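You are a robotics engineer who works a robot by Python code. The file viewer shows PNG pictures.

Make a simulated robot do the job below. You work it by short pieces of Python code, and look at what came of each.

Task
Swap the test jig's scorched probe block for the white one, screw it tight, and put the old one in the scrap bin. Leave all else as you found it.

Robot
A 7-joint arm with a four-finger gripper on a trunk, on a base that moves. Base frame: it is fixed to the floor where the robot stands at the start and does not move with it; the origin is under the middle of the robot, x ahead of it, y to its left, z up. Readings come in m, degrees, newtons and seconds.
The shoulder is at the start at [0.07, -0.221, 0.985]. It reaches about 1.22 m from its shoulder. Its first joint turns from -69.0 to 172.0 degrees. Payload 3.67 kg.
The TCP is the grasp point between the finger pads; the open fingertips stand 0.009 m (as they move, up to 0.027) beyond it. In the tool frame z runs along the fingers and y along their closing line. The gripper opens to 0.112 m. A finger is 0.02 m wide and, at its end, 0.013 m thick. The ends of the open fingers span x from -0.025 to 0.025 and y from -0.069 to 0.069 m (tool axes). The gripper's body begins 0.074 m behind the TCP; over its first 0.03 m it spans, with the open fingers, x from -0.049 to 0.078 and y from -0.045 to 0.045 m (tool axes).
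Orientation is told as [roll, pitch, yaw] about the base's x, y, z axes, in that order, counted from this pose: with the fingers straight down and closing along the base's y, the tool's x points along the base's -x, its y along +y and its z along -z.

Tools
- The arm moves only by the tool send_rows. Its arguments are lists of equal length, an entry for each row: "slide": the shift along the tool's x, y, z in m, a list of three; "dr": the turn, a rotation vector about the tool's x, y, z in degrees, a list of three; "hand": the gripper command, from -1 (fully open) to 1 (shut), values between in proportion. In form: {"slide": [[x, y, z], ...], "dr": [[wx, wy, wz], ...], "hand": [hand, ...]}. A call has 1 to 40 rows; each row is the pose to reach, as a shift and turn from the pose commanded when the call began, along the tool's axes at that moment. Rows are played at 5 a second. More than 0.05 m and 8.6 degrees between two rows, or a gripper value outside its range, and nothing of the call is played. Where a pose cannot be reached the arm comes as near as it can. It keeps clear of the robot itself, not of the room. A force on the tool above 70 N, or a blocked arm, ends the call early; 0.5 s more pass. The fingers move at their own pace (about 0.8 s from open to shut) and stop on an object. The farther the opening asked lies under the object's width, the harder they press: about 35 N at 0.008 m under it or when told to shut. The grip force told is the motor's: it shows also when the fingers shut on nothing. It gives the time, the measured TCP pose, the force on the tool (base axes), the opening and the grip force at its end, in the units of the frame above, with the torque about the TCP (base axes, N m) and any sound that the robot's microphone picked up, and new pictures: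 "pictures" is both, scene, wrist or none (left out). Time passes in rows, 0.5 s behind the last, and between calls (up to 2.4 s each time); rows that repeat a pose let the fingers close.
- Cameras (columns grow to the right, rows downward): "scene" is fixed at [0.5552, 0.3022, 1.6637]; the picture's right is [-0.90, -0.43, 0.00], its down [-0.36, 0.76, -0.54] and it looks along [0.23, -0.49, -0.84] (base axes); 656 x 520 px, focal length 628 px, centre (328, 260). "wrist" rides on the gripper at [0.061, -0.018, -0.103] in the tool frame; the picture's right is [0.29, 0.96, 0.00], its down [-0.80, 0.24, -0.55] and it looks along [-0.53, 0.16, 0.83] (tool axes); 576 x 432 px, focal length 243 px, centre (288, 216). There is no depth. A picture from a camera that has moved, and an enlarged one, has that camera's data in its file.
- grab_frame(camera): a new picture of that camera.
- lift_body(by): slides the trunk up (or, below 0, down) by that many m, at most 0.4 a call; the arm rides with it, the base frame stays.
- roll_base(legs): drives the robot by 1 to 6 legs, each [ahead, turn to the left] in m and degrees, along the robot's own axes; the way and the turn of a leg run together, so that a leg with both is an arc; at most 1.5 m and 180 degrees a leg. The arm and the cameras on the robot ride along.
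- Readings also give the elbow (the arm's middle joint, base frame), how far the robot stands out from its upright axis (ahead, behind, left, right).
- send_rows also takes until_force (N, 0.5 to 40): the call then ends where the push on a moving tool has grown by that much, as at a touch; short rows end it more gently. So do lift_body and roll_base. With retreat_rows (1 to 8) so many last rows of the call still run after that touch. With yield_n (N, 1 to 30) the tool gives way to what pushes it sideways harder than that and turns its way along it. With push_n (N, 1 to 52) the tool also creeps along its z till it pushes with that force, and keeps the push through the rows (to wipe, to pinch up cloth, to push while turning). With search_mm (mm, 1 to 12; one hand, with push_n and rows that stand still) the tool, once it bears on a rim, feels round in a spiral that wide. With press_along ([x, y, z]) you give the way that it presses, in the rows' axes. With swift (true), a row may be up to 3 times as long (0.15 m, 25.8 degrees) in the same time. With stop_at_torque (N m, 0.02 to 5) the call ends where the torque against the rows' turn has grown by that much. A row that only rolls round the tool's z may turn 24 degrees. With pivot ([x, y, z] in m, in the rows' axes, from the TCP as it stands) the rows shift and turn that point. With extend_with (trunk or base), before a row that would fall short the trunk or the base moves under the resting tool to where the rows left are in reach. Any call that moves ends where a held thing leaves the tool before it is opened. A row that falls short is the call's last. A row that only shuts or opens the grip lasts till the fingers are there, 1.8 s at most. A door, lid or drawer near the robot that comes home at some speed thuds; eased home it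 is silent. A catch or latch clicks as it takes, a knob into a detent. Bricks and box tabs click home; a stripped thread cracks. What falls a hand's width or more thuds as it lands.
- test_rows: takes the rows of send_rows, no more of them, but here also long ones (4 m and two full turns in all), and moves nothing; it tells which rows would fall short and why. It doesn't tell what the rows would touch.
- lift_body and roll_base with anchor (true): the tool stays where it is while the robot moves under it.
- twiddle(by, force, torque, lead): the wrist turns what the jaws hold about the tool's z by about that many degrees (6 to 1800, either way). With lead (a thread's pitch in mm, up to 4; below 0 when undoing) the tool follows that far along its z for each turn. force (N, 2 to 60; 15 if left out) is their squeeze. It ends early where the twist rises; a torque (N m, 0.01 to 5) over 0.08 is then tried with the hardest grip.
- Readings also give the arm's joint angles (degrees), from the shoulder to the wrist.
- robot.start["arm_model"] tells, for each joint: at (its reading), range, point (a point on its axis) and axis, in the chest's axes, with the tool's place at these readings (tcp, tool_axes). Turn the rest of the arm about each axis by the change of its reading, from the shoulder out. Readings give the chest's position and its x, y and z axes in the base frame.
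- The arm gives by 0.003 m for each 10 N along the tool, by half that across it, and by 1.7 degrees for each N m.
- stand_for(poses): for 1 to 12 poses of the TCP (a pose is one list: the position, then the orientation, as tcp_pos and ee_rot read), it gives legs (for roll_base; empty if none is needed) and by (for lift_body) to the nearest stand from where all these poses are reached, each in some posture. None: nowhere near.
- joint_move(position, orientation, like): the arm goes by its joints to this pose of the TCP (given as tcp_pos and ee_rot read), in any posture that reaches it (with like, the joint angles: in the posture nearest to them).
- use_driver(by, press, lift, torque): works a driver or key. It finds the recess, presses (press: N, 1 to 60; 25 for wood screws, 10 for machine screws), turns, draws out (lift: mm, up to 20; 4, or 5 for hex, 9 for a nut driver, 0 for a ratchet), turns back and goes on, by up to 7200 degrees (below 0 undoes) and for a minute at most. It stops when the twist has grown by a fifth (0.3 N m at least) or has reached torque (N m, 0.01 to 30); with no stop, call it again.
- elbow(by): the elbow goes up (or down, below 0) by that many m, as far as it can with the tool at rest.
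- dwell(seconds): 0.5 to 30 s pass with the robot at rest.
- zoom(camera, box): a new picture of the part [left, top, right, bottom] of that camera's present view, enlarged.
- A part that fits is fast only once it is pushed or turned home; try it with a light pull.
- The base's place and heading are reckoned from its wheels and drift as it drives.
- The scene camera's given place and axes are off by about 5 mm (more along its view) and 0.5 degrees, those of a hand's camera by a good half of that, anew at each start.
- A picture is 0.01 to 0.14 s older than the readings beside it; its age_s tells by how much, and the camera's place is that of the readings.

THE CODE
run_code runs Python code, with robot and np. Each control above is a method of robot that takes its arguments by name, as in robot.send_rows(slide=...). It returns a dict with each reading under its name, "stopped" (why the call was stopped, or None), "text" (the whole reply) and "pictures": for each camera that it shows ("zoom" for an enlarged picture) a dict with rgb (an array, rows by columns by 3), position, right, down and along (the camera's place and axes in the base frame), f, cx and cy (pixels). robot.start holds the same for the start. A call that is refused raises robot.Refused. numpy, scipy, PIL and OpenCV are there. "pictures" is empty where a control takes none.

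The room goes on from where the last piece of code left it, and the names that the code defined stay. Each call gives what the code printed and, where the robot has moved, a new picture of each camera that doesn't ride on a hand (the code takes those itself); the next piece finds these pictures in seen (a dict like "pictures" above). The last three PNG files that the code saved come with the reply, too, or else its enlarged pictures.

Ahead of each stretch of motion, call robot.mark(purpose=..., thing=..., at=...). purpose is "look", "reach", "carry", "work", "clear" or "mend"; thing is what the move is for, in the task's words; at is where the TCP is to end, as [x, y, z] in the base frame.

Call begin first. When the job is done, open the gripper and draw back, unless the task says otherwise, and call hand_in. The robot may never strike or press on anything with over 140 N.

Request:
begin()

```text
The code runs in /workdir/runs/start0.
time_s: 0.0
tcp_pos: [0.5243, -0.514, 1.0675]
ee_rot: [0.0, 0.0, 0.0]
ft_force: [-1.4, 0.5, -0.4]
wrist_torque: [0.01, 0.01, 0.0]
opening: 0.112
grip_force: 0.1
joint angles: [169.6, -1.7, -37.7, 112.1, 8.8, -60.9, -41.3]
elbow: [0.1917, -0.2273, 1.4927]
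trunk travel left (down, up): [-0.433, 0.407]
robot x, y, heading: [0.0022, -0.0004, -0.0]
stands out: [0.591, 0.28, 0.3, 0.592]
chest position: [0.0, 0.0007, 0.9862]
chest axes: [[1.0, 0.0, -0.0001], [0.0, 1.0, 0.0004], [0.0001, -0.0004, 1.0]]
at 0 s; pictures: scene
```

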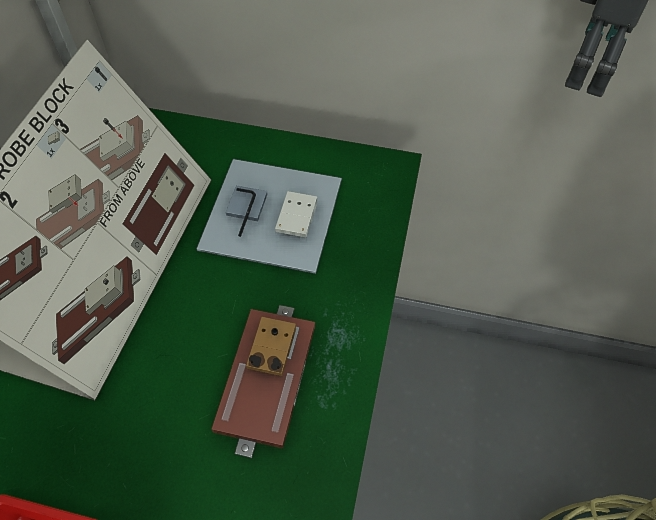

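```python
from PIL import Image
print(robot.start.keys())
print(robot.start['arm_model'])
def save(p,name): Image.fromarray(np.asarray(p['rgb']).astype(np.uint8)).save(name)
r=robot.zoom(camera='scene',box=[0,30,220,410]); save(r['pictures']['zoom'],'a.png'); print({k:v for k,v in r['pictures']['zoom'].items() if k!='rgb'})
r=robot.zoom(camera='scene',box=[190,150,350,280]); save(r['pictures']['zoom'],'b.png')
r=robot.zoom(camera='scene',box=[190,295,350,465]); save(r['pictures']['zoom'],'c.png')
```

```text
dict_keys(['stopped', 'text', 'time_s', 'tcp_pos', 'ee_rot', 'ft_force', 'wrist_torque', 'opening', 'grip_force', 'joint angles', 'elbow', 'trunk travel left (down, up)', 'robot x, y, heading', 'stands out', 'chest position', 'chest axes', 'pictures', 'arm_model'])
{'at': [169.6, -1.7, -37.73, 112.14, 8.78, -60.89, -41.35], 'range': [[-66.0, 170.0], [-23.0, 147.0], [-147.0, 147.0], [2.0, 144.0], [-164.0, 164.0], [-115.0, 115.0], [-172.0, 172.0]], 'point': [[0.0699, -0.1358, 0.0001], [0.0699, -0.2211, 0.0002], [0.098, -0.2164, 0.1535], [0.1923, -0.2279, 0.5068], [0.3098, -0.3241, 0.4638], [0.5238, -0.5127, 0.3052], [0.5239, -0.5127, 0.2502]], 'axis': [[0.0, -1.0, 0.0004], [0.9836, -0.0001, -0.1805], [0.1804, 0.03, 0.9831], [0.5976, 0.7905, -0.1338], [0.6557, -0.5779, -0.486], [-0.661, -0.7504, 0.0004], [0.0001, -0.0006, -1.0]], 'slides': [False, False, False, False, False, False, False], 'tcp': [0.5239, -0.5128, 0.0837], 'tool_axes': [[-1.0, 0.0005, -0.0001], [0.0005, 1.0, -0.0006], [0.0001, -0.0006, -1.0]]}
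{'position': array([0.5552, 0.3022, 1.6637]), 'right': array([-0.9049, -0.4257,  0.    ]), 'down': array([-0.357 ,  0.7588, -0.5448]), 'along': array([ 0.2319, -0.4929, -0.8386]), 'f': 858.9, 'cx': 448.8, 'cy': 314.7, 'age_s': 0.094}
at 0 s; pictures: a.png, b.png, c.png
```

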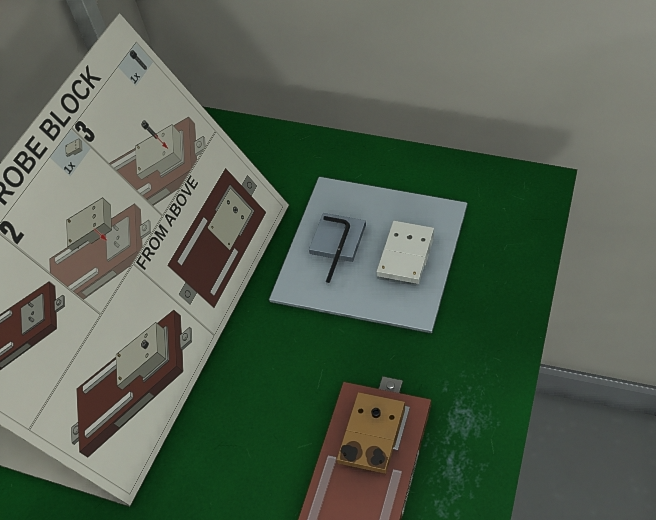

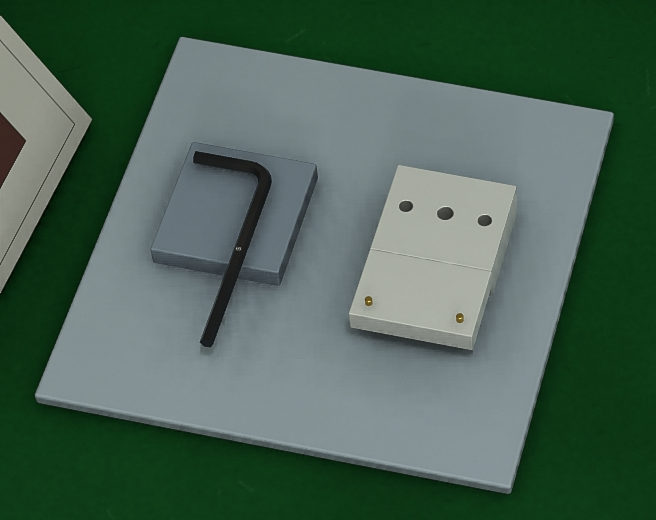

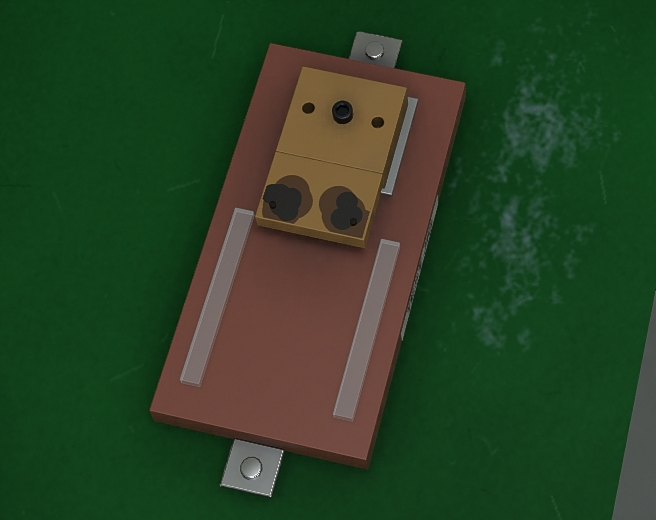

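```python
r=robot.zoom(camera='scene',box=[40,50,180,190]); save(r['pictures']['zoom'],'a.png')
r=robot.zoom(camera='scene',box=[0,160,140,300]); save(r['pictures']['zoom'],'b.png')
r=robot.zoom(camera='scene',box=[30,250,160,370]); save(r['pictures']['zoom'],'c.png')
```

```text
at 0 s; pictures: a.png, b.png, c.png
```

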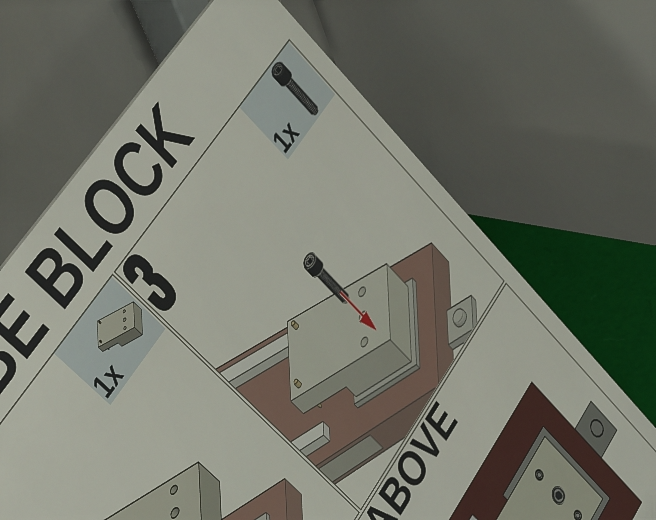

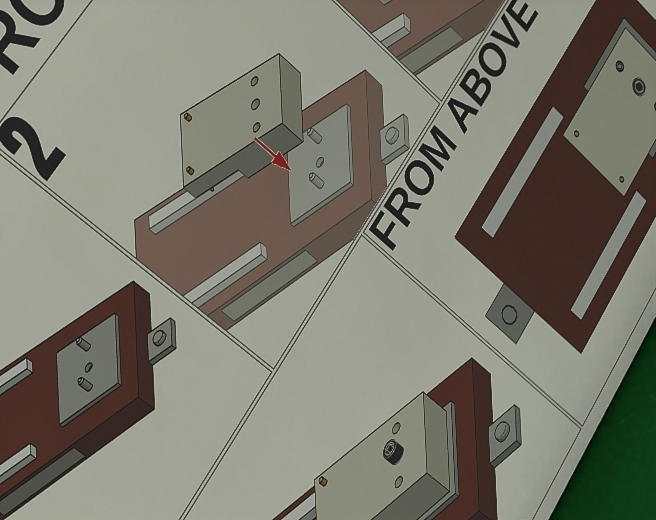

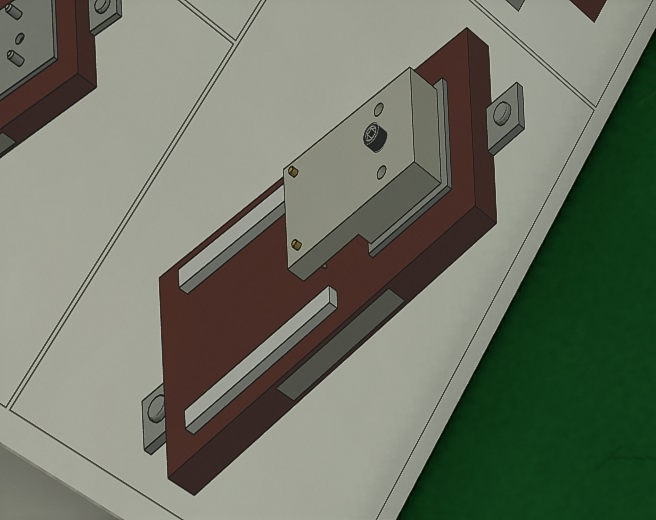

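```python
r=robot.zoom(camera='scene',box=[95,145,215,260]); save(r['pictures']['zoom'],'a.png')
r=robot.zoom(camera='scene',box=[0,380,656,520]); save(r['pictures']['zoom'],'b.png')
r=robot.grab_frame(camera='wrist'); save(r['pictures']['wrist'],'c.png');print({k:v for k,v in r['pictures']['wrist'].items() if k!='rgb'})
```

```text
{'position': array([ 0.4637, -0.5331,  1.1715]), 'right': array([-0.2884,  0.9575,  0.0015]), 'down': array([0.7975, 0.2394, 0.5539]), 'along': array([ 0.5299,  0.1608, -0.8326]), 'f': 242.6, 'cx': 288.0, 'cy': 216.0, 'age_s': 0.043}
at 0 s; pictures: a.png, b.png, c.png
```

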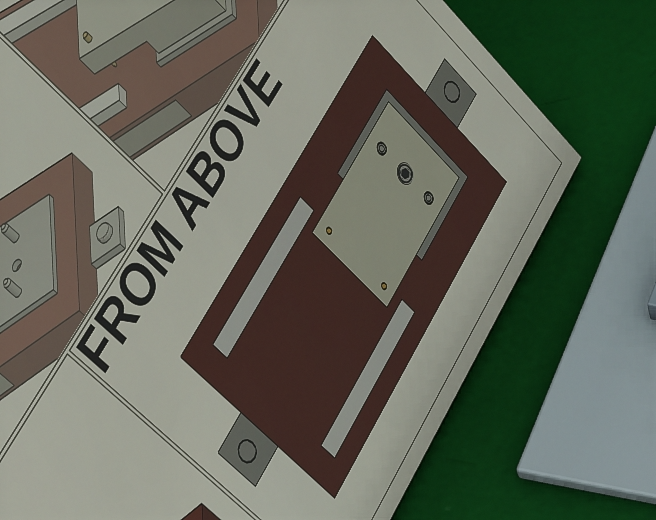

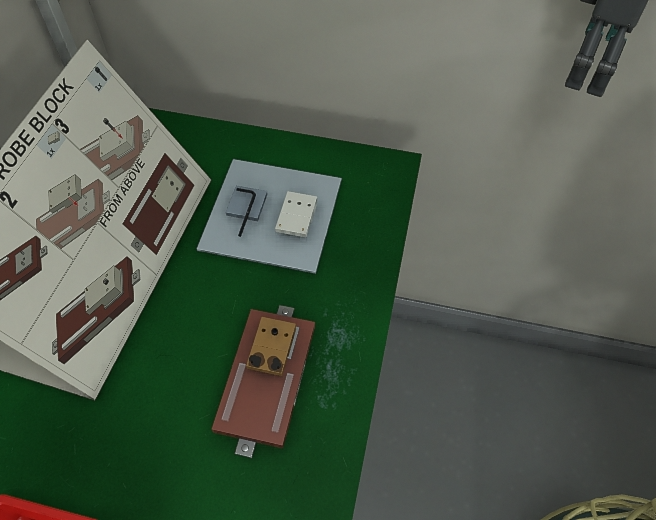

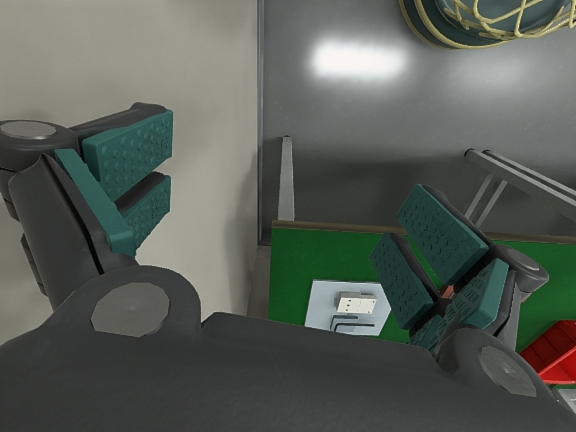

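```python
Z={}
def zoom(cam,box,name):
    p=robot.zoom(camera=cam,box=list(box))['pictures']['zoom']; Z[name]=p; save(p,name+'.png'); return p
def ray(p,u,v):
    d=np.array(p['along'])+np.array(p['right'])*(u-p['cx'])/p['f']+np.array(p['down'])*(v-p['cy'])/p['f']
    return np.array(p['position'],float), d/np.linalg.norm(d)
def onz(p,u,v,z):
    o,d=ray(p,u,v); return o+d*(z-o[2])/d[2]
def proj(p,X):
    w=np.array(X)-np.array(p['position']); a=w@np.array(p['along'])
    return np.array([p['cx']+p['f']*(w@np.array(p['right']))/a, p['cy']+p['f']*(w@np.array(p['down']))/a])
def tri(*obs):
    A=np.zeros((3,3));b=np.zeros(3);rs=[]
    for p,u,v in obs:
        o,d=ray(p,u,v);M=np.eye(3)-np.outer(d,d);A+=M;b+=M@o;rs.append((o,M))
    X=np.linalg.solve(A,b); return X,[float(np.linalg.norm(M@(X-o))) for o,M in rs]
np.set_printoptions(precision=4,suppress=True)
zoom('wrist',[300,265,400,345],'w0mat')
zoom('wrist',[476,310,576,420],'w0bin')
zoom('scene',[215,170,325,255],'s0mat')
```

```text
at 0 s; pictures: w0mat.png, w0bin.png, s0mat.png
```

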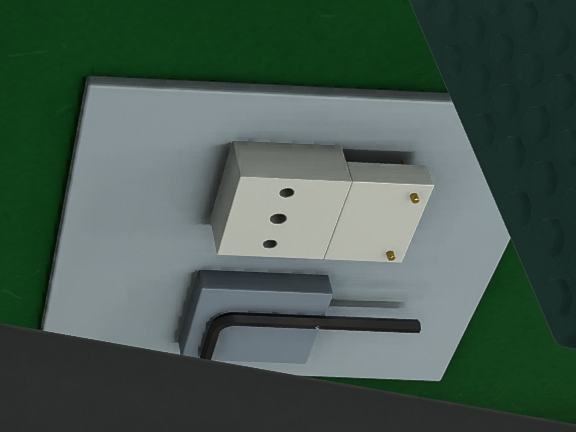

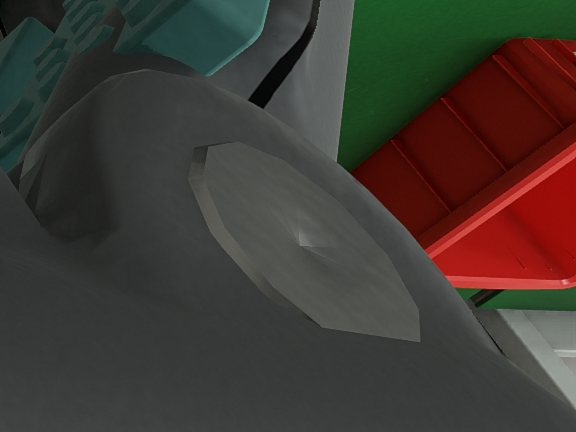

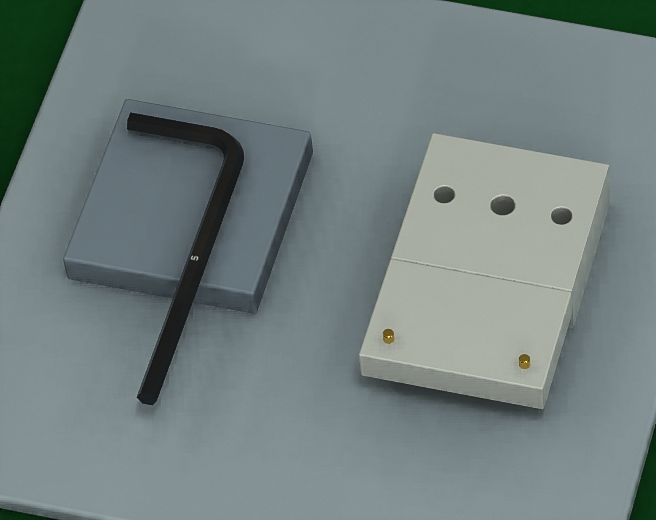

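```python
S=Z['s0mat'];W=Z['w0mat']
for n,s,w in [('c+x-y',(433,134),(218,254)),('c-x-y',(609,165),(239,177)),('c-x+y',(543,391),(434,184)),('c+x+y',(360,355),(402,262)),('h-x',(561.5,215.5),(287,192)),('h0',(502.5,204.5),(278,218.5)),('h+x',(444,194),(270,243.5)),('keytip',(147,400),(420,326)),('key5',(194,258),(317,327)),('pad-x-y',(311,132),(200,288)),('pad-x+y',(255,295),(333,293))]:
    print(n,*tri((S,*s),(W,*w)))
S0=robot.start['pictures']['scene']; W0=robot.grab_frame(camera='wrist')['pictures']['wrist']
print('table corner',tri((S0,421,154),(W0,273,227)))
zoom('scene',[235,300,325,385],'s0jig')
zoom('wrist',[400,220,576,400],'w0b')
```

```text
c+x-y [ 0.9054 -0.2829  0.8301] [0.0021751511937320588, 0.002175151193732015]
c-x-y [ 0.8555 -0.2947  0.8299] [0.0017150989303056842, 0.0017150989303059351]
c-x+y [ 0.8375 -0.2165  0.8294] [0.001926920755436016, 0.0019269207554361034]
c+x+y [ 0.8878 -0.2052  0.8303] [0.002207719753326719, 0.002207719753326845]
h-x [ 0.8591 -0.2722  0.83  ] [0.0022418545236390897, 0.002241854523639349]
h0 [ 0.8759 -0.2685  0.8301] [0.00222359074098, 0.0022235907409800296]
h+x [ 0.8924 -0.2647  0.8302] [0.002318630858277433, 0.0023186308582775145]
keytip [ 0.9352 -0.1698  0.8251] [0.002436540719018377, 0.002436540719018253]
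key5 [ 0.9464 -0.2165  0.8273] [0.002461569653757295, 0.0024615696537571992]
pad-x-y [ 0.9413 -0.2746  0.8216] [0.0020259774321037274, 0.0020259774321034025]
pad-x+y [ 0.9275 -0.2161  0.8219] [0.002130939111250637, 0.002130939111250708]
table corner (array([ 0.7341, -0.483 ,  0.8034]), [0.0037258079564737603, 0.003725807956473807])
at 0 s; pictures: s0jig.png, w0b.png
```

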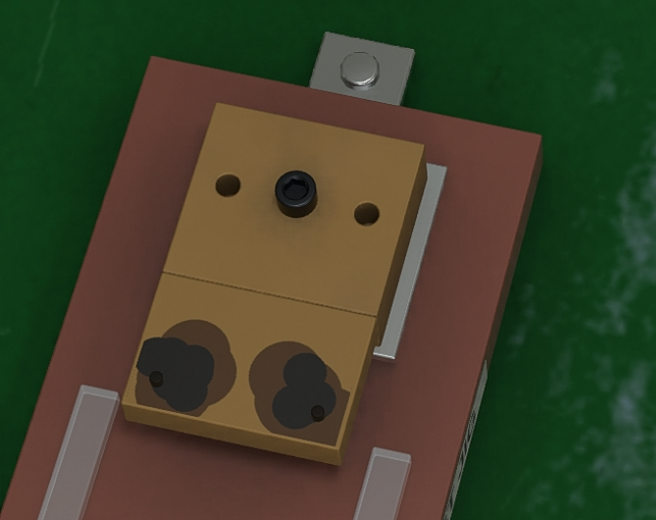

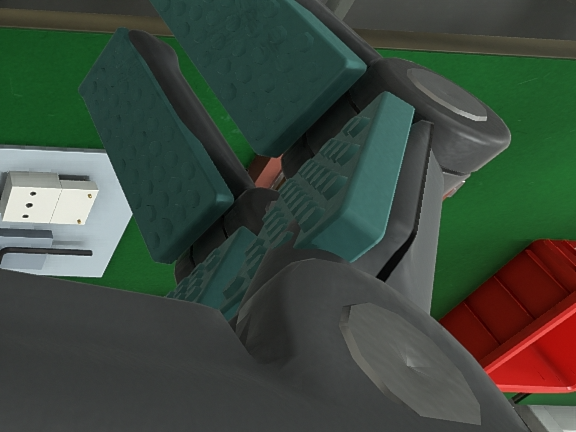

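```python
zoom('scene',[545,0,656,105],'s0grip')
zoom('scene',[222,205,262,245],'s0keytip')
zoom('scene',[260,318,290,346],'s0screw')
print(Z['s0keytip']['f'],Z['s0screw']['f'])
for n,uv,z in [('wall',(400,300),0.06),('wall',(650,345),0.06),('sheetA',(210,180),.803),('sheetB',(95,399),.803),('bin',(0,495),.9),('bin',(95,519),.9),('edge',(352,519),.803),('edge',(421,154),.803),('screw',(274.5,331),.855)]:
    print(n,onz(S0,*uv,z))
```

```text
8160.0 10043.0
wall [ 0.7487 -0.6038  0.06  ]
wall [ 0.0619 -0.7674  0.06  ]
sheetA [ 1.056 -0.268  0.803]
sheetB [0.9937 0.1525 0.803 ]
bin [0.9735 0.3122 0.9   ]
bin [0.8572 0.2866 0.9   ]
edge [0.5957 0.1435 0.803 ]
edge [ 0.7375 -0.4865  0.803 ]
screw [ 0.7965 -0.0309  0.855 ]
at 0 s; pictures: s0grip.png, s0keytip.png, s0screw.png
```

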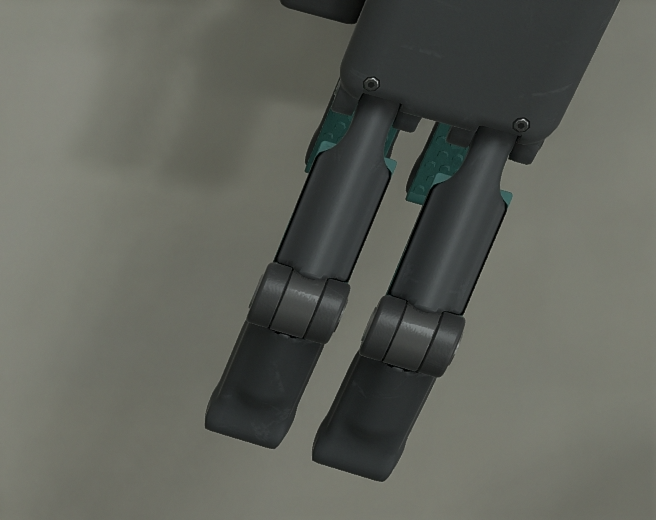

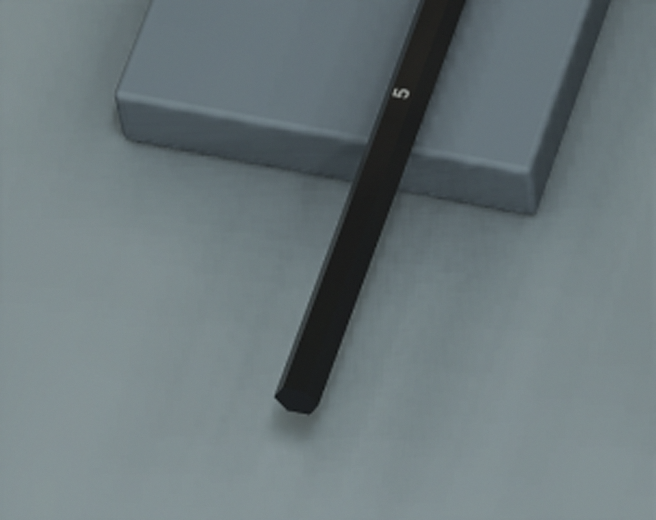

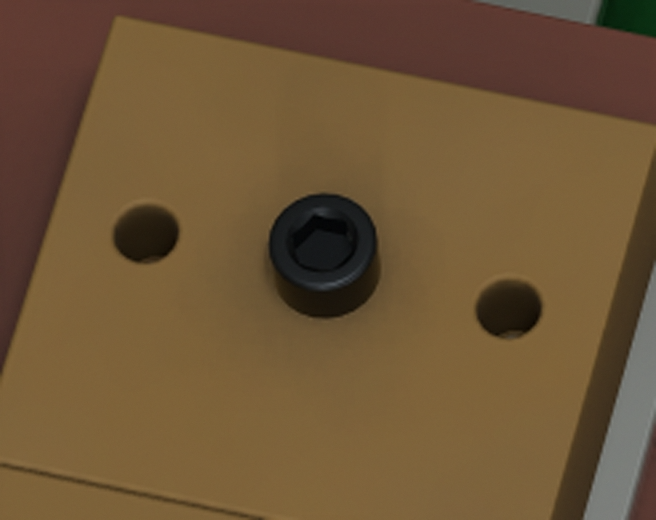

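```python
from scipy.spatial.transform import Rotation as Rot, Slerp
R0=np.diag([-1.,1,-1]); EZ=np.array([0,0,1.])
def Rof(e): return Rot.from_euler('xyz',e,degrees=True).as_matrix()@R0
def eof(R): return Rot.from_matrix(R@R0.T).as_euler('xyz',degrees=True)
def rv(v): return Rot.from_rotvec(np.array(v,float),degrees=True).as_matrix()
def Rz(a): return rv([0,0,a])
def unit(v): v=np.array(v,float); return v/np.linalg.norm(v)
def frame(x,z):
    z=unit(z); x=unit(np.array(x)-z*(np.array(x)@z)); return np.column_stack([x,np.cross(z,x),z])
def hand_of(o): return float(np.clip(1-2*o/0.112,-1,1))
class St: pass
st=St(); st.p=np.array(robot.start['tcp_pos']); st.R=Rof(robot.start['ee_rot']); st.h=-1.; st.last=robot.start
def meas(r=None):
    r=r or st.last; return np.array(r['tcp_pos']),Rof(r['ee_rot'])
def rows_of(poses,hands):
    sl=[(st.R.T@(p-st.p)).tolist() for p,R in poses]
    dr=[Rot.from_matrix(st.R.T@R).as_rotvec(degrees=True).tolist() for p,R in poses]
    return dict(slide=sl,dr=dr,hand=[float(h) for h in hands])
def path(way,step=0.04,dstep=7.5,smooth=0.12,nmin=2):
    # way: list of (p,R); rounded corners, eased ends
    P=[st.p]+[np.array(w[0],float) for w in way]; Rs=[st.R]+[w[1] for w in way]
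    c=[0]
    for i in range(1,len(P)):
        c.append(c[-1]+max(np.linalg.norm(P[i]-P[i-1])/step,np.degrees(Rot.from_matrix(Rs[i-1].T@Rs[i]).magnitude())/dstep,1e-6))
    c=np.array(c); T=c[-1]; sl=Slerp(c,Rot.from_matrix(np.array(Rs))); P=np.array(P)
    n=max(nmin,int(np.ceil(T+1.2))); w=np.ones(n)
    if n>=4: w[0]=w[-1]=0.5; w[1]=w[-2]=0.9
    ts=np.minimum(np.cumsum(w)/w.sum()*T,T); out=[]
    for t in ts:
        hw=min(smooth*T,t,T-t); tt=np.linspace(t-hw,t+hw,15)
        out.append((np.array([np.interp(tt,c,P[:,k]).mean() for k in range(3)]),sl(t).as_matrix()))
    return out
def show(r):
    print({k:r[k] for k in r if k not in('text','pictures','chest axes','stands out','trunk travel left (down, up)','elbow')})
def play(poses,hand=None,quiet=False,**kw):
    n=len(poses)
    hands=[st.h]*n if hand is None else (list(hand) if np.ndim(hand) else list(np.linspace(st.h,hand,n+1)[1:]))
    r=robot.send_rows(**rows_of(poses,hands),**kw); st.last=r; st.h=hands[-1]
    if r['stopped']: st.p,st.R=meas(r); print('STOPPED',r['stopped'])
    else: st.p,st.R=poses[-1]
    if not quiet: show(r)
    return r
def test(poses):
    r=robot.test_rows(**rows_of(poses,[st.h]*len(poses))); print(r['text']); return r
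u=unit([0.233,-0.972,0]); s=np.cross(EZ,u)
Rpick=frame(u,0.5*s-np.sqrt(.75)*EZ); print(s,eof(Rpick))
kg=np.array([0.9352,-0.1698,0.8245])+u*0.02
hover=kg-Rpick[:,2]*0.11
pp=path([(hover+[-0.1,-0.06,0.08],Rot.from_rotvec(0.8*Rot.from_matrix(Rpick@R0.T).as_rotvec()).as_matrix()@R0),(hover,Rpick)]); print(len(pp),hover)
test(pp)
def Ruse(az):
    x=np.array([np.cos(np.radians(az)),np.sin(np.radians(az)),0]); sh=np.cross(EZ,x)
    return frame(x,-np.sqrt(.75)*sh-0.5*EZ)
for az in (90,120,150,180,210,240):
    R=Ruse(az); p=np.array([0.7965,-0.031,0.885])-R[:,0]*0.07-R[:,2]*0.02
    print(az,eof(R),R[:,2]); test([(hover,Rpick),(p,R)])
```

```text
[ 0.9725  0.2331 -0.    ] [-30.       0.     103.4801]
17 [ 0.8864 -0.2021  0.9198]
every row is in reach
90 [ 60.   0. -90.] [ 0.866 -0.    -0.5  ]
every row is in reach
120 [ 60.   0. -60.] [ 0.75   0.433 -0.5  ]
every row is in reach
150 [ 60.   0. -30.] [ 0.433  0.75  -0.5  ]
every row is in reach
180 [60.  0.  0.] [ 0.     0.866 -0.5  ]
every row is in reach
210 [60.  0. 30.] [-0.433  0.75  -0.5  ]
every row is in reach
240 [60. -0. 60.] [-0.75   0.433 -0.5  ]
every row is in reach
at 0 s; pictures: scene
```

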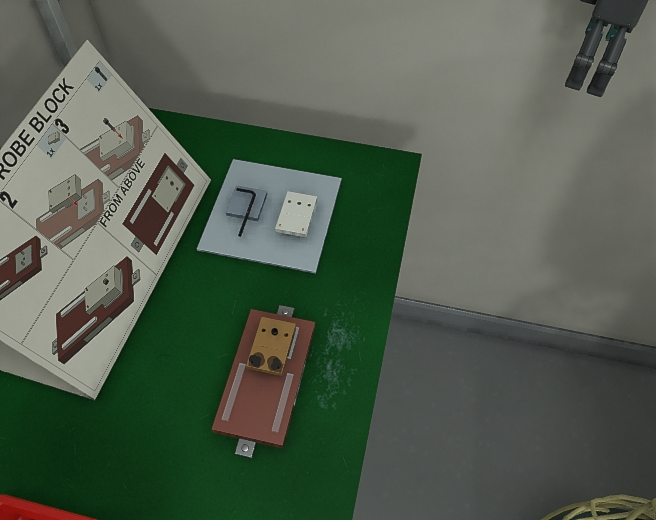

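```python
import time
t=time.time()
_z=zoom
def zoom(cam,box,name,sv=True):
    p=robot.zoom(camera=cam,box=[float(b) for b in box])['pictures']['zoom']; p=dict(p); p['tcp']=meas(); p['cam']=cam; p['open']=st.last['opening']; Z[name]=p
    if sv: save(p,name+'.png')
    return p
def grab(cam,name,sv=True):
    p=dict(robot.grab_frame(camera=cam)['pictures'][cam]); p['tcp']=meas(); p['cam']=cam; p['open']=st.last['opening']; Z[name]=p
    if sv: save(p,name+'.png')
    return p
for k in Z: Z[k]['tcp']=meas(); Z[k]['cam']='wrist' if k[0]=='w' else 'scene'
zoom('wrist',[50,95,230,230],'w0fl'); zoom('wrist',[350,175,530,310],'w0fr'); zoom('wrist',[250,200,430,335],'w0tab')
print(time.time()-t)
p=Z['w0fl']; P,R=p['tcp']
print({k:v for k,v in p.items() if k!='rgb'})
print(R.T@(p['position']-P),R.T@p['right'],R.T@p['down'],R.T@p['along'])
for nm,sg in (('w0fl',-1),('w0fr',1)):
    for x in (.025,.005,-.005,-.025): print(nm,x,proj(Z[nm],P+R@np.array([x,sg*.056,.009])))
```

```text
1.7192637920379639
{'position': array([ 0.4637, -0.5331,  1.1715]), 'right': array([-0.2884,  0.9575,  0.0015]), 'down': array([0.7975, 0.2394, 0.5539]), 'along': array([ 0.5299,  0.1608, -0.8326]), 'f': 776.2, 'cx': 761.6, 'cy': 387.2, 'age_s': 0.043, 'tcp': (array([ 0.5243, -0.514 ,  1.0675]), array([[-1.,  0.,  0.],
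       [ 0.,  1.,  0.],
       [ 0.,  0., -1.]])), 'cam': 'wrist', 'open': 0.112}
[ 0.0606 -0.0191 -0.104 ] [ 0.2884  0.9575 -0.0015] [-0.7975  0.2394 -0.5539] [-0.5299  0.1608  0.8326]
w0fl 0.025 [429.6331  75.0686]
w0fl 0.005 [421.4797 208.4586]
w0fl -0.005 [417.9303 266.5275]
w0fl -0.025 [411.6768 368.8367]
w0fr 0.025 [183.2405  30.4952]
w0fr 0.005 [120.4061 129.6504]
w0fr -0.005 [ 92.533  173.6352]
w0fr -0.025 [ 42.6355 252.3754]
at 0 s; pictures: w0fl.png, w0fr.png, w0tab.png
```

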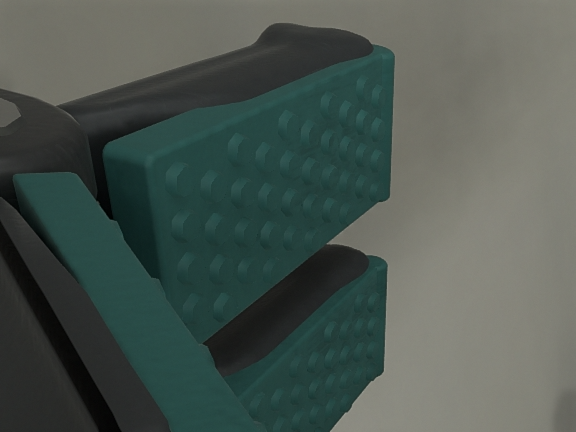

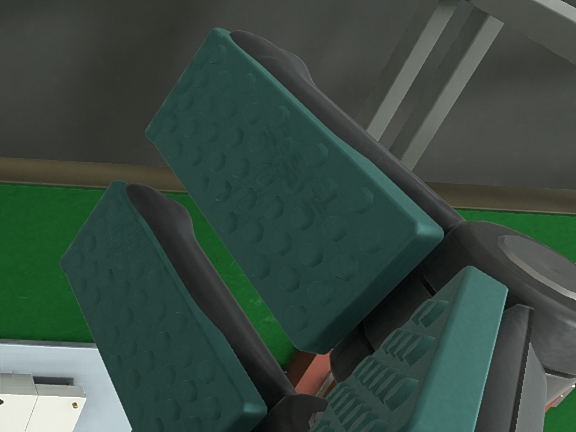

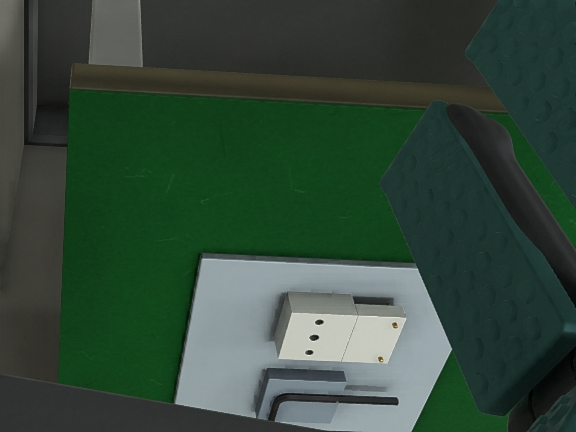

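```python
robot.mark(purpose='reach',thing='hex key',at=kg.tolist())
h1=kg-Rpick[:,2]*0.20
pp=path([(h1,Rpick)])
r=play(pp,hand=hand_of(0.07))
grab('wrist','w1')
p=Z['w1']; P,R=p['tcp']; print(P-st.p,R.T@(p['position']-P),R.T@p['right'],R.T@p['down'],R.T@p['along'])
print(r['text'])
```

```text
{'stopped': None, 'time_s': 3.7, 'tcp_pos': [0.8427, -0.2113, 0.9973], 'ee_rot': [-30.2, 0.0, 103.5], 'ft_force': [-0.7, -0.3, 0.5], 'wrist_torque': [0.04, 0.0, 0.0], 'opening': 0.0696, 'grip_force': 0.1, 'joint angles': [154.7, 7.1, 4.7, 100.6, -3.2, -25.1, -102.0], "joints allow a turn about the tool's z of": [130.0, -120.0], 'robot x, y, heading': [0.0022, -0.0004, -0.0], 'chest position': [0.0, 0.0005, 0.986]}
[ 0.0001  0.0013 -0.0004] [ 0.0602 -0.0203 -0.1035] [ 0.2877  0.9578 -0.0028] [-0.7995  0.2385 -0.5514] [-0.5274  0.1609  0.8343]
time_s: 3.7
tcp_pos: [0.8427, -0.2113, 0.9973]
ee_rot: [-30.2, 0.0, 103.5]
ft_force: [-0.7, -0.3, 0.5]
wrist_torque: [0.04, 0.0, 0.0]
opening: 0.0696
grip_force: 0.1
joint angles: [154.7, 7.1, 4.7, 100.6, -3.2, -25.1, -102.0]
elbow: [0.3231, -0.2825, 1.436]
joints allow a turn about the tool's z of: [130.0, -120.0]
trunk travel left (down, up): [-0.433, 0.407]
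robot x, y, heading: [0.0022, -0.0004, -0.0]
stands out: [0.901, 0.28, 0.3, 0.35]
chest position: [0.0, 0.0005, 0.986]
chest axes: [[1.0, -0.0001, -0.0001], [0.0001, 1.0, 0.0007], [0.0001, -0.0007, 1.0]]
at 4 s; pictures: scene, w1.png
```

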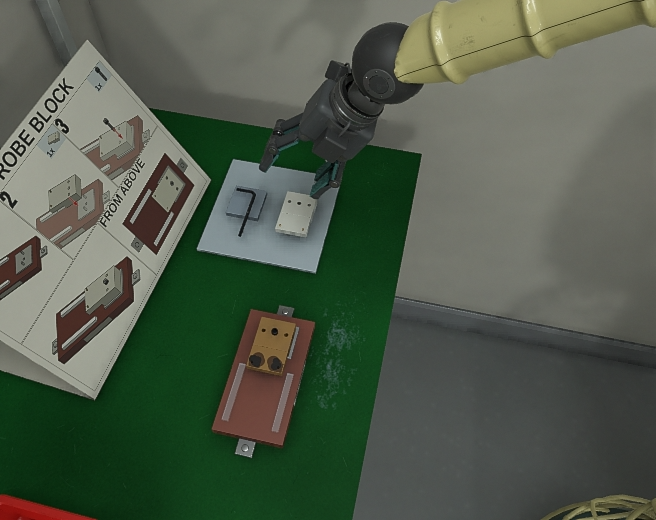

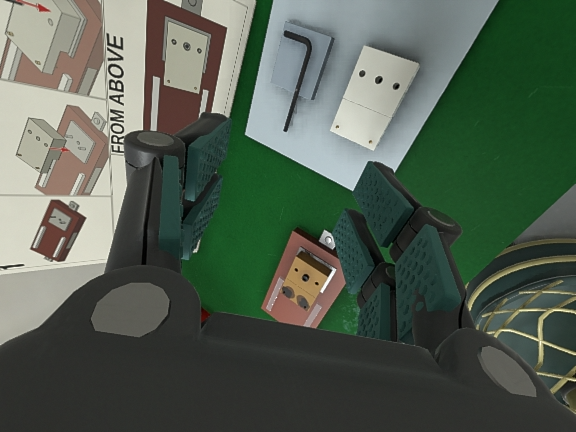

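```python
def camrel(p,P,R): 
    C=np.column_stack([p['right'],p['down'],p['along']]); return R.T@(p['position']-P), R.T@C
print(camrel(Z['w1'],st.p,st.R))
Z['w1']['cmd']=(st.p.copy(),st.R.copy())
zoom('wrist',[260,10,440,155],'w1mat'); zoom('wrist',[250,220,380,330],'w1jig'); zoom('scene',[250,115,360,205],'s1grip')
zoom('wrist',[150,100,330,245],'w1fl',False); zoom('wrist',[310,150,490,295],'w1fr',False);zoom('wrist',[0,150,160,280],'w1sheet',False);
```

```text
(array([ 0.059 , -0.0201, -0.103 ]), array([[ 0.288 , -0.7993, -0.5274],
       [ 0.9577,  0.2407,  0.1581],
       [ 0.0006, -0.5507,  0.8348]]))
at 4 s; pictures: w1mat.png, w1jig.png, s1grip.png
```

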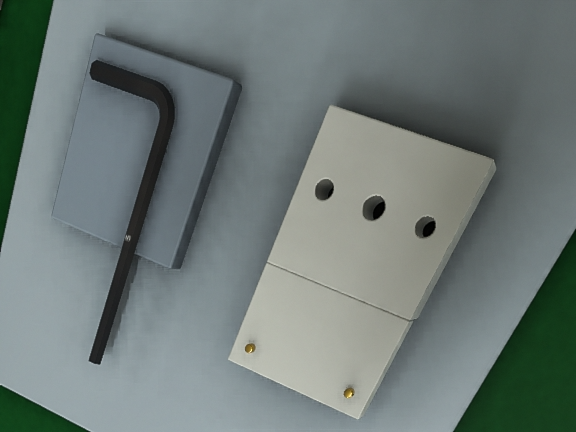

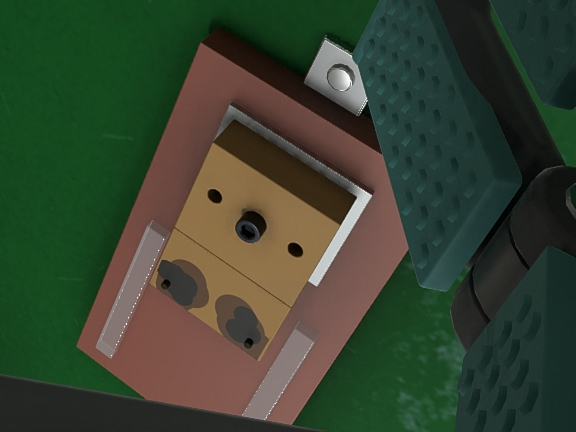

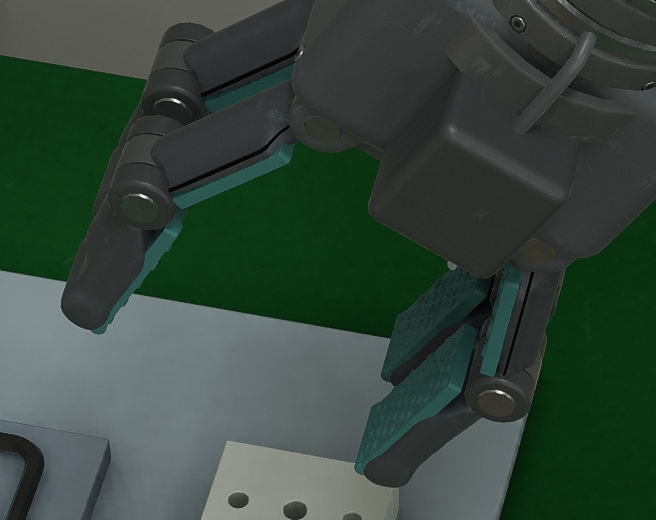

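```python
from scipy.optimize import least_squares
OBS=[]
def add(img,**pts):
    for k,v in pts.items(): OBS.append((img,k,np.array(v,float)))
add('s0mat',wA=(433,134),wB=(609,165),wC=(543,391),wD=(360,355),whm=(561.5,215.5),wh0=(502.5,204.5),whp=(444,194),k5=(194,258),pA=(126,99.5),pB=(311,132),pC=(255,295),pD=(63.5,261))
add('w0mat',wA=(218,254),wB=(239,177),wC=(434,184),wD=(402,262),whm=(287,192),wh0=(278,218.5),whp=(270,243.5),k5=(317,327),pB=(200,288),pC=(333,293))
add('w1mat',wA=(331,105),wB=(492,157),wC=(358,419),wD=(229,359),whp=(324,189),wh0=(373.5,207.5),whm=(425.5,227),k5=(128.5,238),pA=(96,34),pB=(234,81),pC=(172,268),pD=(52,216))
add('w1jig',scr=(248.5,230),ohp=(214.5,196),ohm=(295,249.5),oA=(215,142),oB=(340,223),oC=(260,361),oD=(150,283),jA=(202,42))
add('s0jig',scr=(295,190),ohp=(228,185),ohm=(366.5,214),oA=(217,102),oB=(424,145),oC=(340,449),oD=(123,404),jA=(152,56))
CAL={'wrist':np.zeros(6),'scene':np.zeros(6)}
def cor(p,c=None):
    if isinstance(p,str): p=Z[p]
    c=CAL[p['cam']] if c is None else c
    C=np.column_stack([p['right'],p['down'],p['along']]); U,_,Vt=np.linalg.svd(C); C=U@Vt
    C2=C@rv(c[3:]); q=dict(p); q['position']=p['position']+C@c[:3]; q['right'],q['down'],q['along']=C2.T; return q
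PT={}
def bundle(verbose=True):
    names=sorted({k for _,k,_ in OBS if sum(1 for _,k2,_ in OBS if k2==k)>1})
    X0=[tri(*[(cor(i),*uv) for i,k,uv in OBS if k==n])[0] for n in names]
    ob=[o for o in OBS if o[1] in names]; imgs={o[0] for o in ob}
    def res(x):
        c={'wrist':x[:6],'scene':x[6:12]}; X=x[12:].reshape(-1,3); q={i:cor(i,c[Z[i]['cam']]) for i in imgs}
        out=[(proj(q[i],X[names.index(k)])-uv)/0.8 for i,k,uv in ob]
        return np.concatenate(out+[x[:3]/0.003,x[3:6]/0.3,x[6:9]/0.006,x[9:12]/0.5])
    sol=least_squares(res,np.concatenate([CAL['wrist'],CAL['scene'],np.ravel(X0)]),x_scale='jac')
    CAL['wrist'],CAL['scene']=sol.x[:6],sol.x[6:12]; sd=np.sqrt(np.diag(np.linalg.inv(sol.jac.T@sol.jac)))
    for j,n in enumerate(names):
        PT[n]=sol.x[12+3*j:15+3*j]
        if verbose: print(n,PT[n],sd[12+3*j:15+3*j])
    print(CAL,sd[:12])
    e=sol.fun[:2*len(ob)].reshape(-1,2)*0.8
    for i in sorted(imgs): 
        ee=e[[o[0]==i for o in ob]]; print(i,'rms',np.sqrt((ee**2).mean()).round(2),ee.mean(0).round(2))
bundle()
```

```text
jA [ 0.8566 -0.0612  0.821 ] [0.0018 0.0018 0.0032]
k5 [ 0.9489 -0.2166  0.8273] [0.0022 0.0015 0.0033]
oA [ 0.8288 -0.0478  0.842 ] [0.0016 0.0018 0.0031]
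oB [ 0.7787 -0.0588  0.8417] [0.0014 0.0016 0.0031]
oC [0.7609 0.0189 0.8424] [0.0015 0.002  0.0031]
oD [0.8112 0.0303 0.8423] [0.0017 0.0021 0.0031]
ohm [ 0.7826 -0.0364  0.8425] [0.0015 0.0018 0.0031]
ohp [ 0.8158 -0.0291  0.8426] [0.0016 0.0018 0.0031]
pA [ 0.9976 -0.2621  0.8219] [0.0025 0.0016 0.0034]
pB [ 0.9435 -0.2744  0.8216] [0.0023 0.0014 0.0034]
pC [ 0.9301 -0.2162  0.8217] [0.0022 0.0014 0.0033]
pD [ 0.985  -0.2041  0.821 ] [0.0024 0.0016 0.0034]
scr [ 0.7993 -0.0327  0.8474] [0.0015 0.0018 0.0031]
wA [ 0.9079 -0.2833  0.8297] [0.0021 0.0013 0.0033]
wB [ 0.8581 -0.2949  0.8293] [0.0019 0.0012 0.0033]
wC [ 0.84   -0.2163  0.8292] [0.0017 0.0012 0.0033]
wD [ 0.8904 -0.2053  0.83  ] [0.002  0.0013 0.0033]
wh0 [ 0.8784 -0.2686  0.8299] [0.0019 0.0012 0.0033]
whm [ 0.8616 -0.2723  0.8298] [0.0019 0.0012 0.0033]
whp [ 0.8951 -0.2649  0.83  ] [0.002  0.0013 0.0033]
{'wrist': array([-0.0023,  0.0017,  0.0006, -0.1306,  0.0181,  0.0752]), 'scene': array([-0.0025,  0.    ,  0.0009, -0.052 ,  0.0702, -0.0308])} [0.0019 0.0019 0.0027 0.1376 0.2028 0.2262 0.0035 0.0041 0.005  0.2167
 0.2152 0.2174]
s0jig rms 0.17 [0.01 0.01]
s0mat rms 0.38 [-0. -0.]
w0mat rms 0.49 [-0.  0.]
w1jig rms 0.27 [-0. -0.]
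w1mat rms 0.38 [0.01 0.01]
at 4 s; pictures: none, as the robot has not moved
```

```python
kt=onz(cor('w1mat'),95.5,361,0.8245); print(kt, onz(cor('s0mat'),147,399,0.8245))
kb=onz(cor('w1mat'),164,125,0.8245); print(kb,onz(cor('s0mat'),231,167,0.8245))
u=unit(kb-kt); s=np.cross(EZ,u); print(u,'overhang',(PT['pC']-kt)@u,(PT['pD']-kt)@u)
ks=onz(cor('w1mat'),94,70.5,0.8245); print('short',(ks-kt)@u,(ks-kt)@s); ks2=onz(cor('s0mat'),128.5,121.5,0.8245); print('short',(ks2-kt)@u,(ks2-kt)@s)
Rpick=frame(u,0.5*s-np.sqrt(.75)*EZ)
kg=kt+u*((PT['pC']-kt)@u-0.027)
h2=kg-Rpick[:,2]*0.06
r=play(path([(h2,Rpick)],step=0.03),hand=hand_of(0.016))
grab('wrist','w2'); Z['w2']['cmd']=(st.p.copy(),st.R.copy()); print(camrel(Z['w2'],st.p,st.R),camrel(Z['w2'],*meas()))
zoom('wrist',[200,20,420,185],'w2key'); zoom('scene',[200,165,310,255],'s2key')
```

```text
[ 0.9384 -0.1706  0.8245] [ 0.9384 -0.1707  0.8245]
[ 0.9576 -0.2523  0.8245] [ 0.9568 -0.2515  0.8245]
[ 0.2289 -0.9735  0.    ] overhang 0.04253967424939714 0.043320993551761354
short 0.09231868759393835 0.03251615306247383
short 0.0929421381752484 0.032801815788494684
{'stopped': None, 'time_s': 5.3, 'tcp_pos': [0.9139, -0.1911, 0.8762], 'ee_rot': [-30.1, -0.2, 103.2], 'ft_force': [-0.3, -0.3, 0.1], 'wrist_torque': [0.01, -0.01, 0.02], 'opening': 0.0161, 'grip_force': 0.1, 'joint angles': [140.4, 5.4, 6.0, 93.2, -2.5, -18.3, -101.9], "joints allow a turn about the tool's z of": [160.0, -120.0], 'robot x, y, heading': [0.0022, -0.0004, -0.0], 'chest position': [0.0001, 0.0011, 0.9863]}
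(array([ 0.0619, -0.0182, -0.1024]), array([[ 0.2855, -0.7949, -0.5354],
       [ 0.9584,  0.2384,  0.1573],
       [ 0.0027, -0.558 ,  0.8298]])) (array([ 0.0628, -0.0174, -0.1036]), array([[ 0.2876, -0.7959, -0.5328],
       [ 0.9577,  0.2392,  0.1599],
       [ 0.0002, -0.5562,  0.831 ]]))
at 5 s; pictures: scene, w2.png, w2key.png, s2key.png
```

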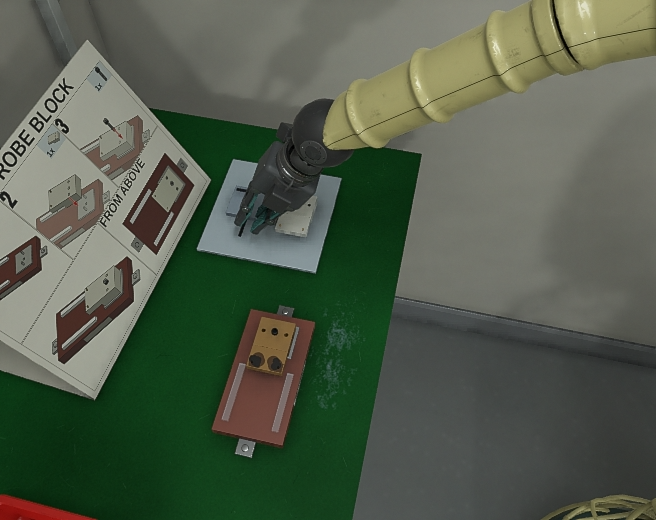

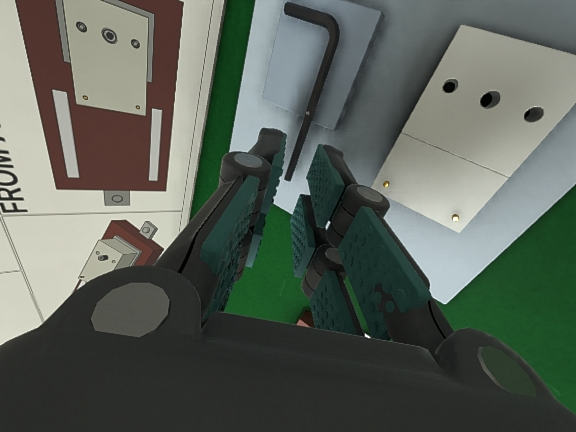

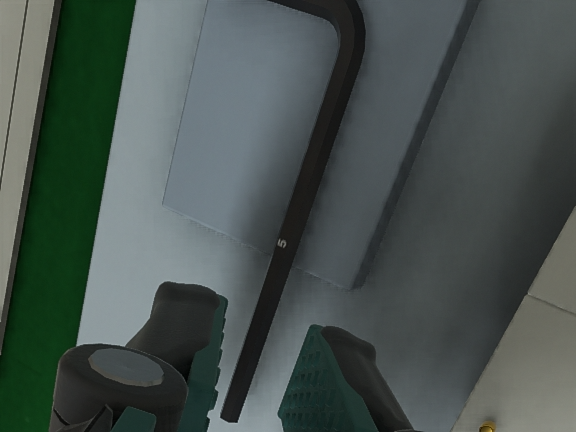

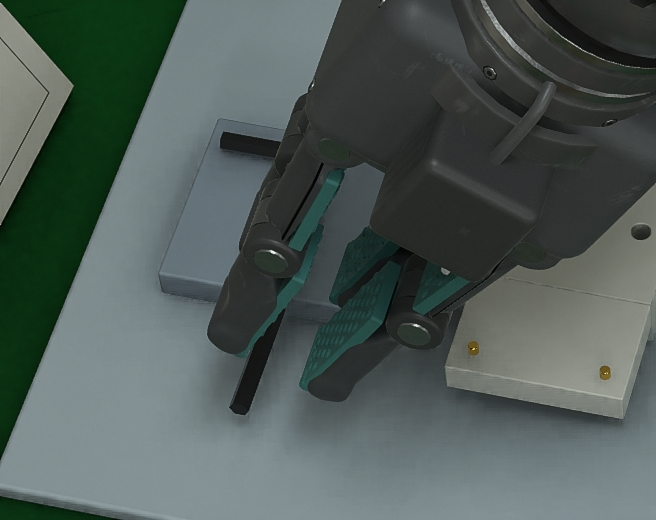

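```python
zoom('wrist',[356,60,576,240],'w2blk'); zoom('wrist',[205,120,365,240],'w2f'); zoom('wrist',[235,0,415,135],'w2pad')
```

```text
at 5 s; pictures: w2blk.png, w2f.png, w2pad.png
```

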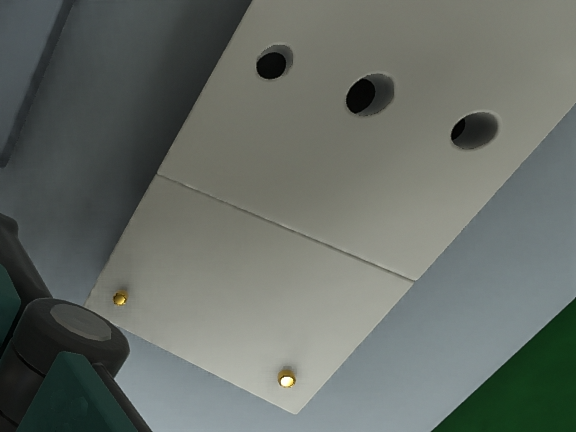

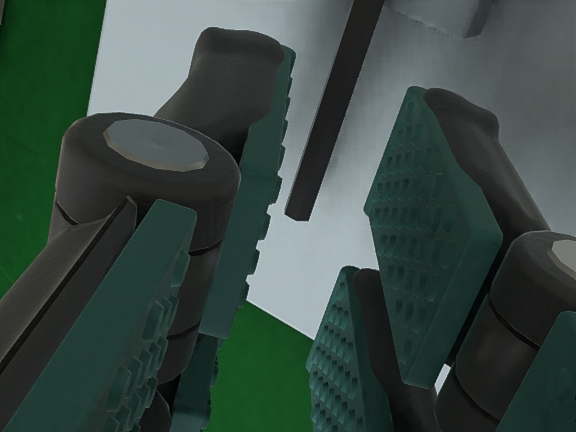

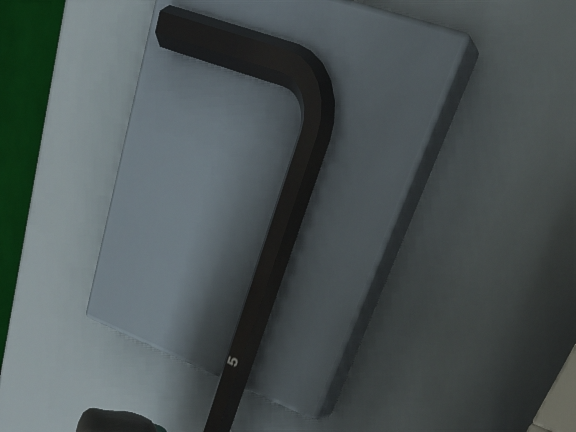

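```python
add('w2blk',whp=(275,62.5),wh0=(370.5,94),whm=(475,130.5),wC=(297,414.5),wD=(84,306))
add('w2pad',k5=(232,361),pB=(469,36),pC=(319,418),pD=(86,315))
add('w2f',f1=(363,210),f2=(306,370)); add('s2key',f1=(330,300),f2=(300,387))
bundle()
CN=np.column_stack([[0.2877,0.9577,0],[-0.7975,0.2396,-0.5537],[-0.5303,0.1593,0.8327]]); U_,_,V_=np.linalg.svd(CN); CN=U_@V_; cN=np.array([0.061,-0.0183,-0.103])
def toolpose(p):
    if isinstance(p,str): p=Z[p]
    C=np.column_stack([p['right'],p['down'],p['along']]); U,_,Vt=np.linalg.svd(C); R=U@Vt@CN.T
    return p['position']-R@cN,R
P,R=toolpose('w2'); print(P,eof(R),st.p,eof(st.R))
for n in('f1','f2','k5','pC'): print(n,R.T@(PT[n]-P))
def onplane(p,uu,vv,X0,n):
    o,d=ray(p,uu,vv); return o+d*((X0-o)@n)/(d@n)
for uv in [(296,53),(408,88),(203,30),(497,118)]:
    print(uv,R.T@(onplane(cor('w2f'),*uv,PT['f1']+R[:,0]*0.0195,R[:,0])-P))
# mat height from the pad's foot
print(onplane(cor('s0mat'),256,313,PT['pC'],u),onplane(cor('s0mat'),66,278,PT['pD'],u),onplane(cor('w2pad'),478,54,PT['pB'],s),onplane(cor('w0mat'),233,142,PT['wB'],s))
```

```text
f1 [ 0.9141 -0.1976  0.8593] [0.0009 0.0013 0.0026]
f2 [ 0.9071 -0.1684  0.8596] [0.0009 0.0013 0.0026]
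jA [ 0.8524 -0.065   0.8242] [0.001  0.0012 0.0027]
k5 [ 0.9418 -0.2179  0.8311] [0.0009 0.0014 0.0027]
oA [ 0.8254 -0.0517  0.845 ] [0.001  0.0011 0.0027]
oB [ 0.776  -0.0623  0.8453] [0.0009 0.001  0.0027]
oC [0.7592 0.0141 0.8449] [0.0011 0.0011 0.0027]
oD [0.8088 0.025  0.8444] [0.0011 0.0012 0.0027]
ohm [ 0.78   -0.0403  0.8457] [0.0009 0.0011 0.0027]
ohp [ 0.8128 -0.0333  0.8455] [0.001  0.0011 0.0027]
pA [ 0.9897 -0.2633  0.8249] [0.001  0.0015 0.0028]
pB [ 0.9362 -0.2747  0.8253] [0.0009 0.0013 0.0027]
pC [ 0.9232 -0.2177  0.8255] [0.0009 0.0013 0.0027]
pD [ 0.9773 -0.2058  0.8246] [0.001  0.0015 0.0027]
scr [ 0.7965 -0.0368  0.8504] [0.001  0.0011 0.0027]
wA [ 0.9011 -0.2833  0.8337] [0.0008 0.0013 0.0027]
wB [ 0.852  -0.2944  0.8338] [0.0008 0.0011 0.0027]
wC [ 0.8346 -0.2172  0.8341] [0.0007 0.0011 0.0027]
wD [ 0.8844 -0.2067  0.8341] [0.0008 0.0012 0.0027]
wh0 [ 0.872  -0.2687  0.8344] [0.0008 0.0012 0.0027]
whm [ 0.8555 -0.2722  0.8345] [0.0007 0.0011 0.0027]
whp [ 0.8883 -0.265   0.8343] [0.0008 0.0012 0.0027]
{'wrist': array([-0.0015,  0.0071,  0.0019,  0.492 ,  0.529 ,  0.5721]), 'scene': array([-0.0088, -0.0082,  0.0102, -0.4168,  0.6944,  0.0077])} [0.0009 0.0014 0.0026 0.0361 0.1164 0.1765 0.003  0.0037 0.0031 0.199
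 0.1733 0.1877]
s0jig rms 0.28 [0.01 0.02]
s0mat rms 0.54 [0.13 0.04]
s2key rms 0.79 [-0.84 -0.32]
w0mat rms 0.78 [-0.02  0.  ]
w1jig rms 0.41 [-0.02 -0.01]
w1mat rms 0.49 [0.18 0.  ]
w2blk rms 0.63 [-0.53  0.21]
w2f rms 0.44 [0.47 0.19]
w2pad rms 0.5 [-0.03 -0.18]
[ 0.913  -0.1928  0.8764] [-30.0612  -0.3466 103.2821] [ 0.9127 -0.1926  0.8765] [-30.       0.     103.2297]
f1 [0.005  0.0086 0.0147]
f2 [-0.025   0.0086  0.0146]
k5 [0.0313 0.0033 0.0501]
pC [0.0268 0.0218 0.0459]
(296, 53) [ 0.0245 -0.0077  0.0136]
(408, 88) [0.0245 0.0081 0.0128]
(203, 30) [ 0.0245 -0.0203  0.0112]
(497, 118) [0.0245 0.0208 0.0111]
[ 0.9238 -0.2176  0.8167] [ 0.9776 -0.2057  0.8165] [ 0.9362 -0.2745  0.8165] [ 0.8519 -0.2939  0.8169]
at 5 s; pictures: none, as the robot has not moved
```

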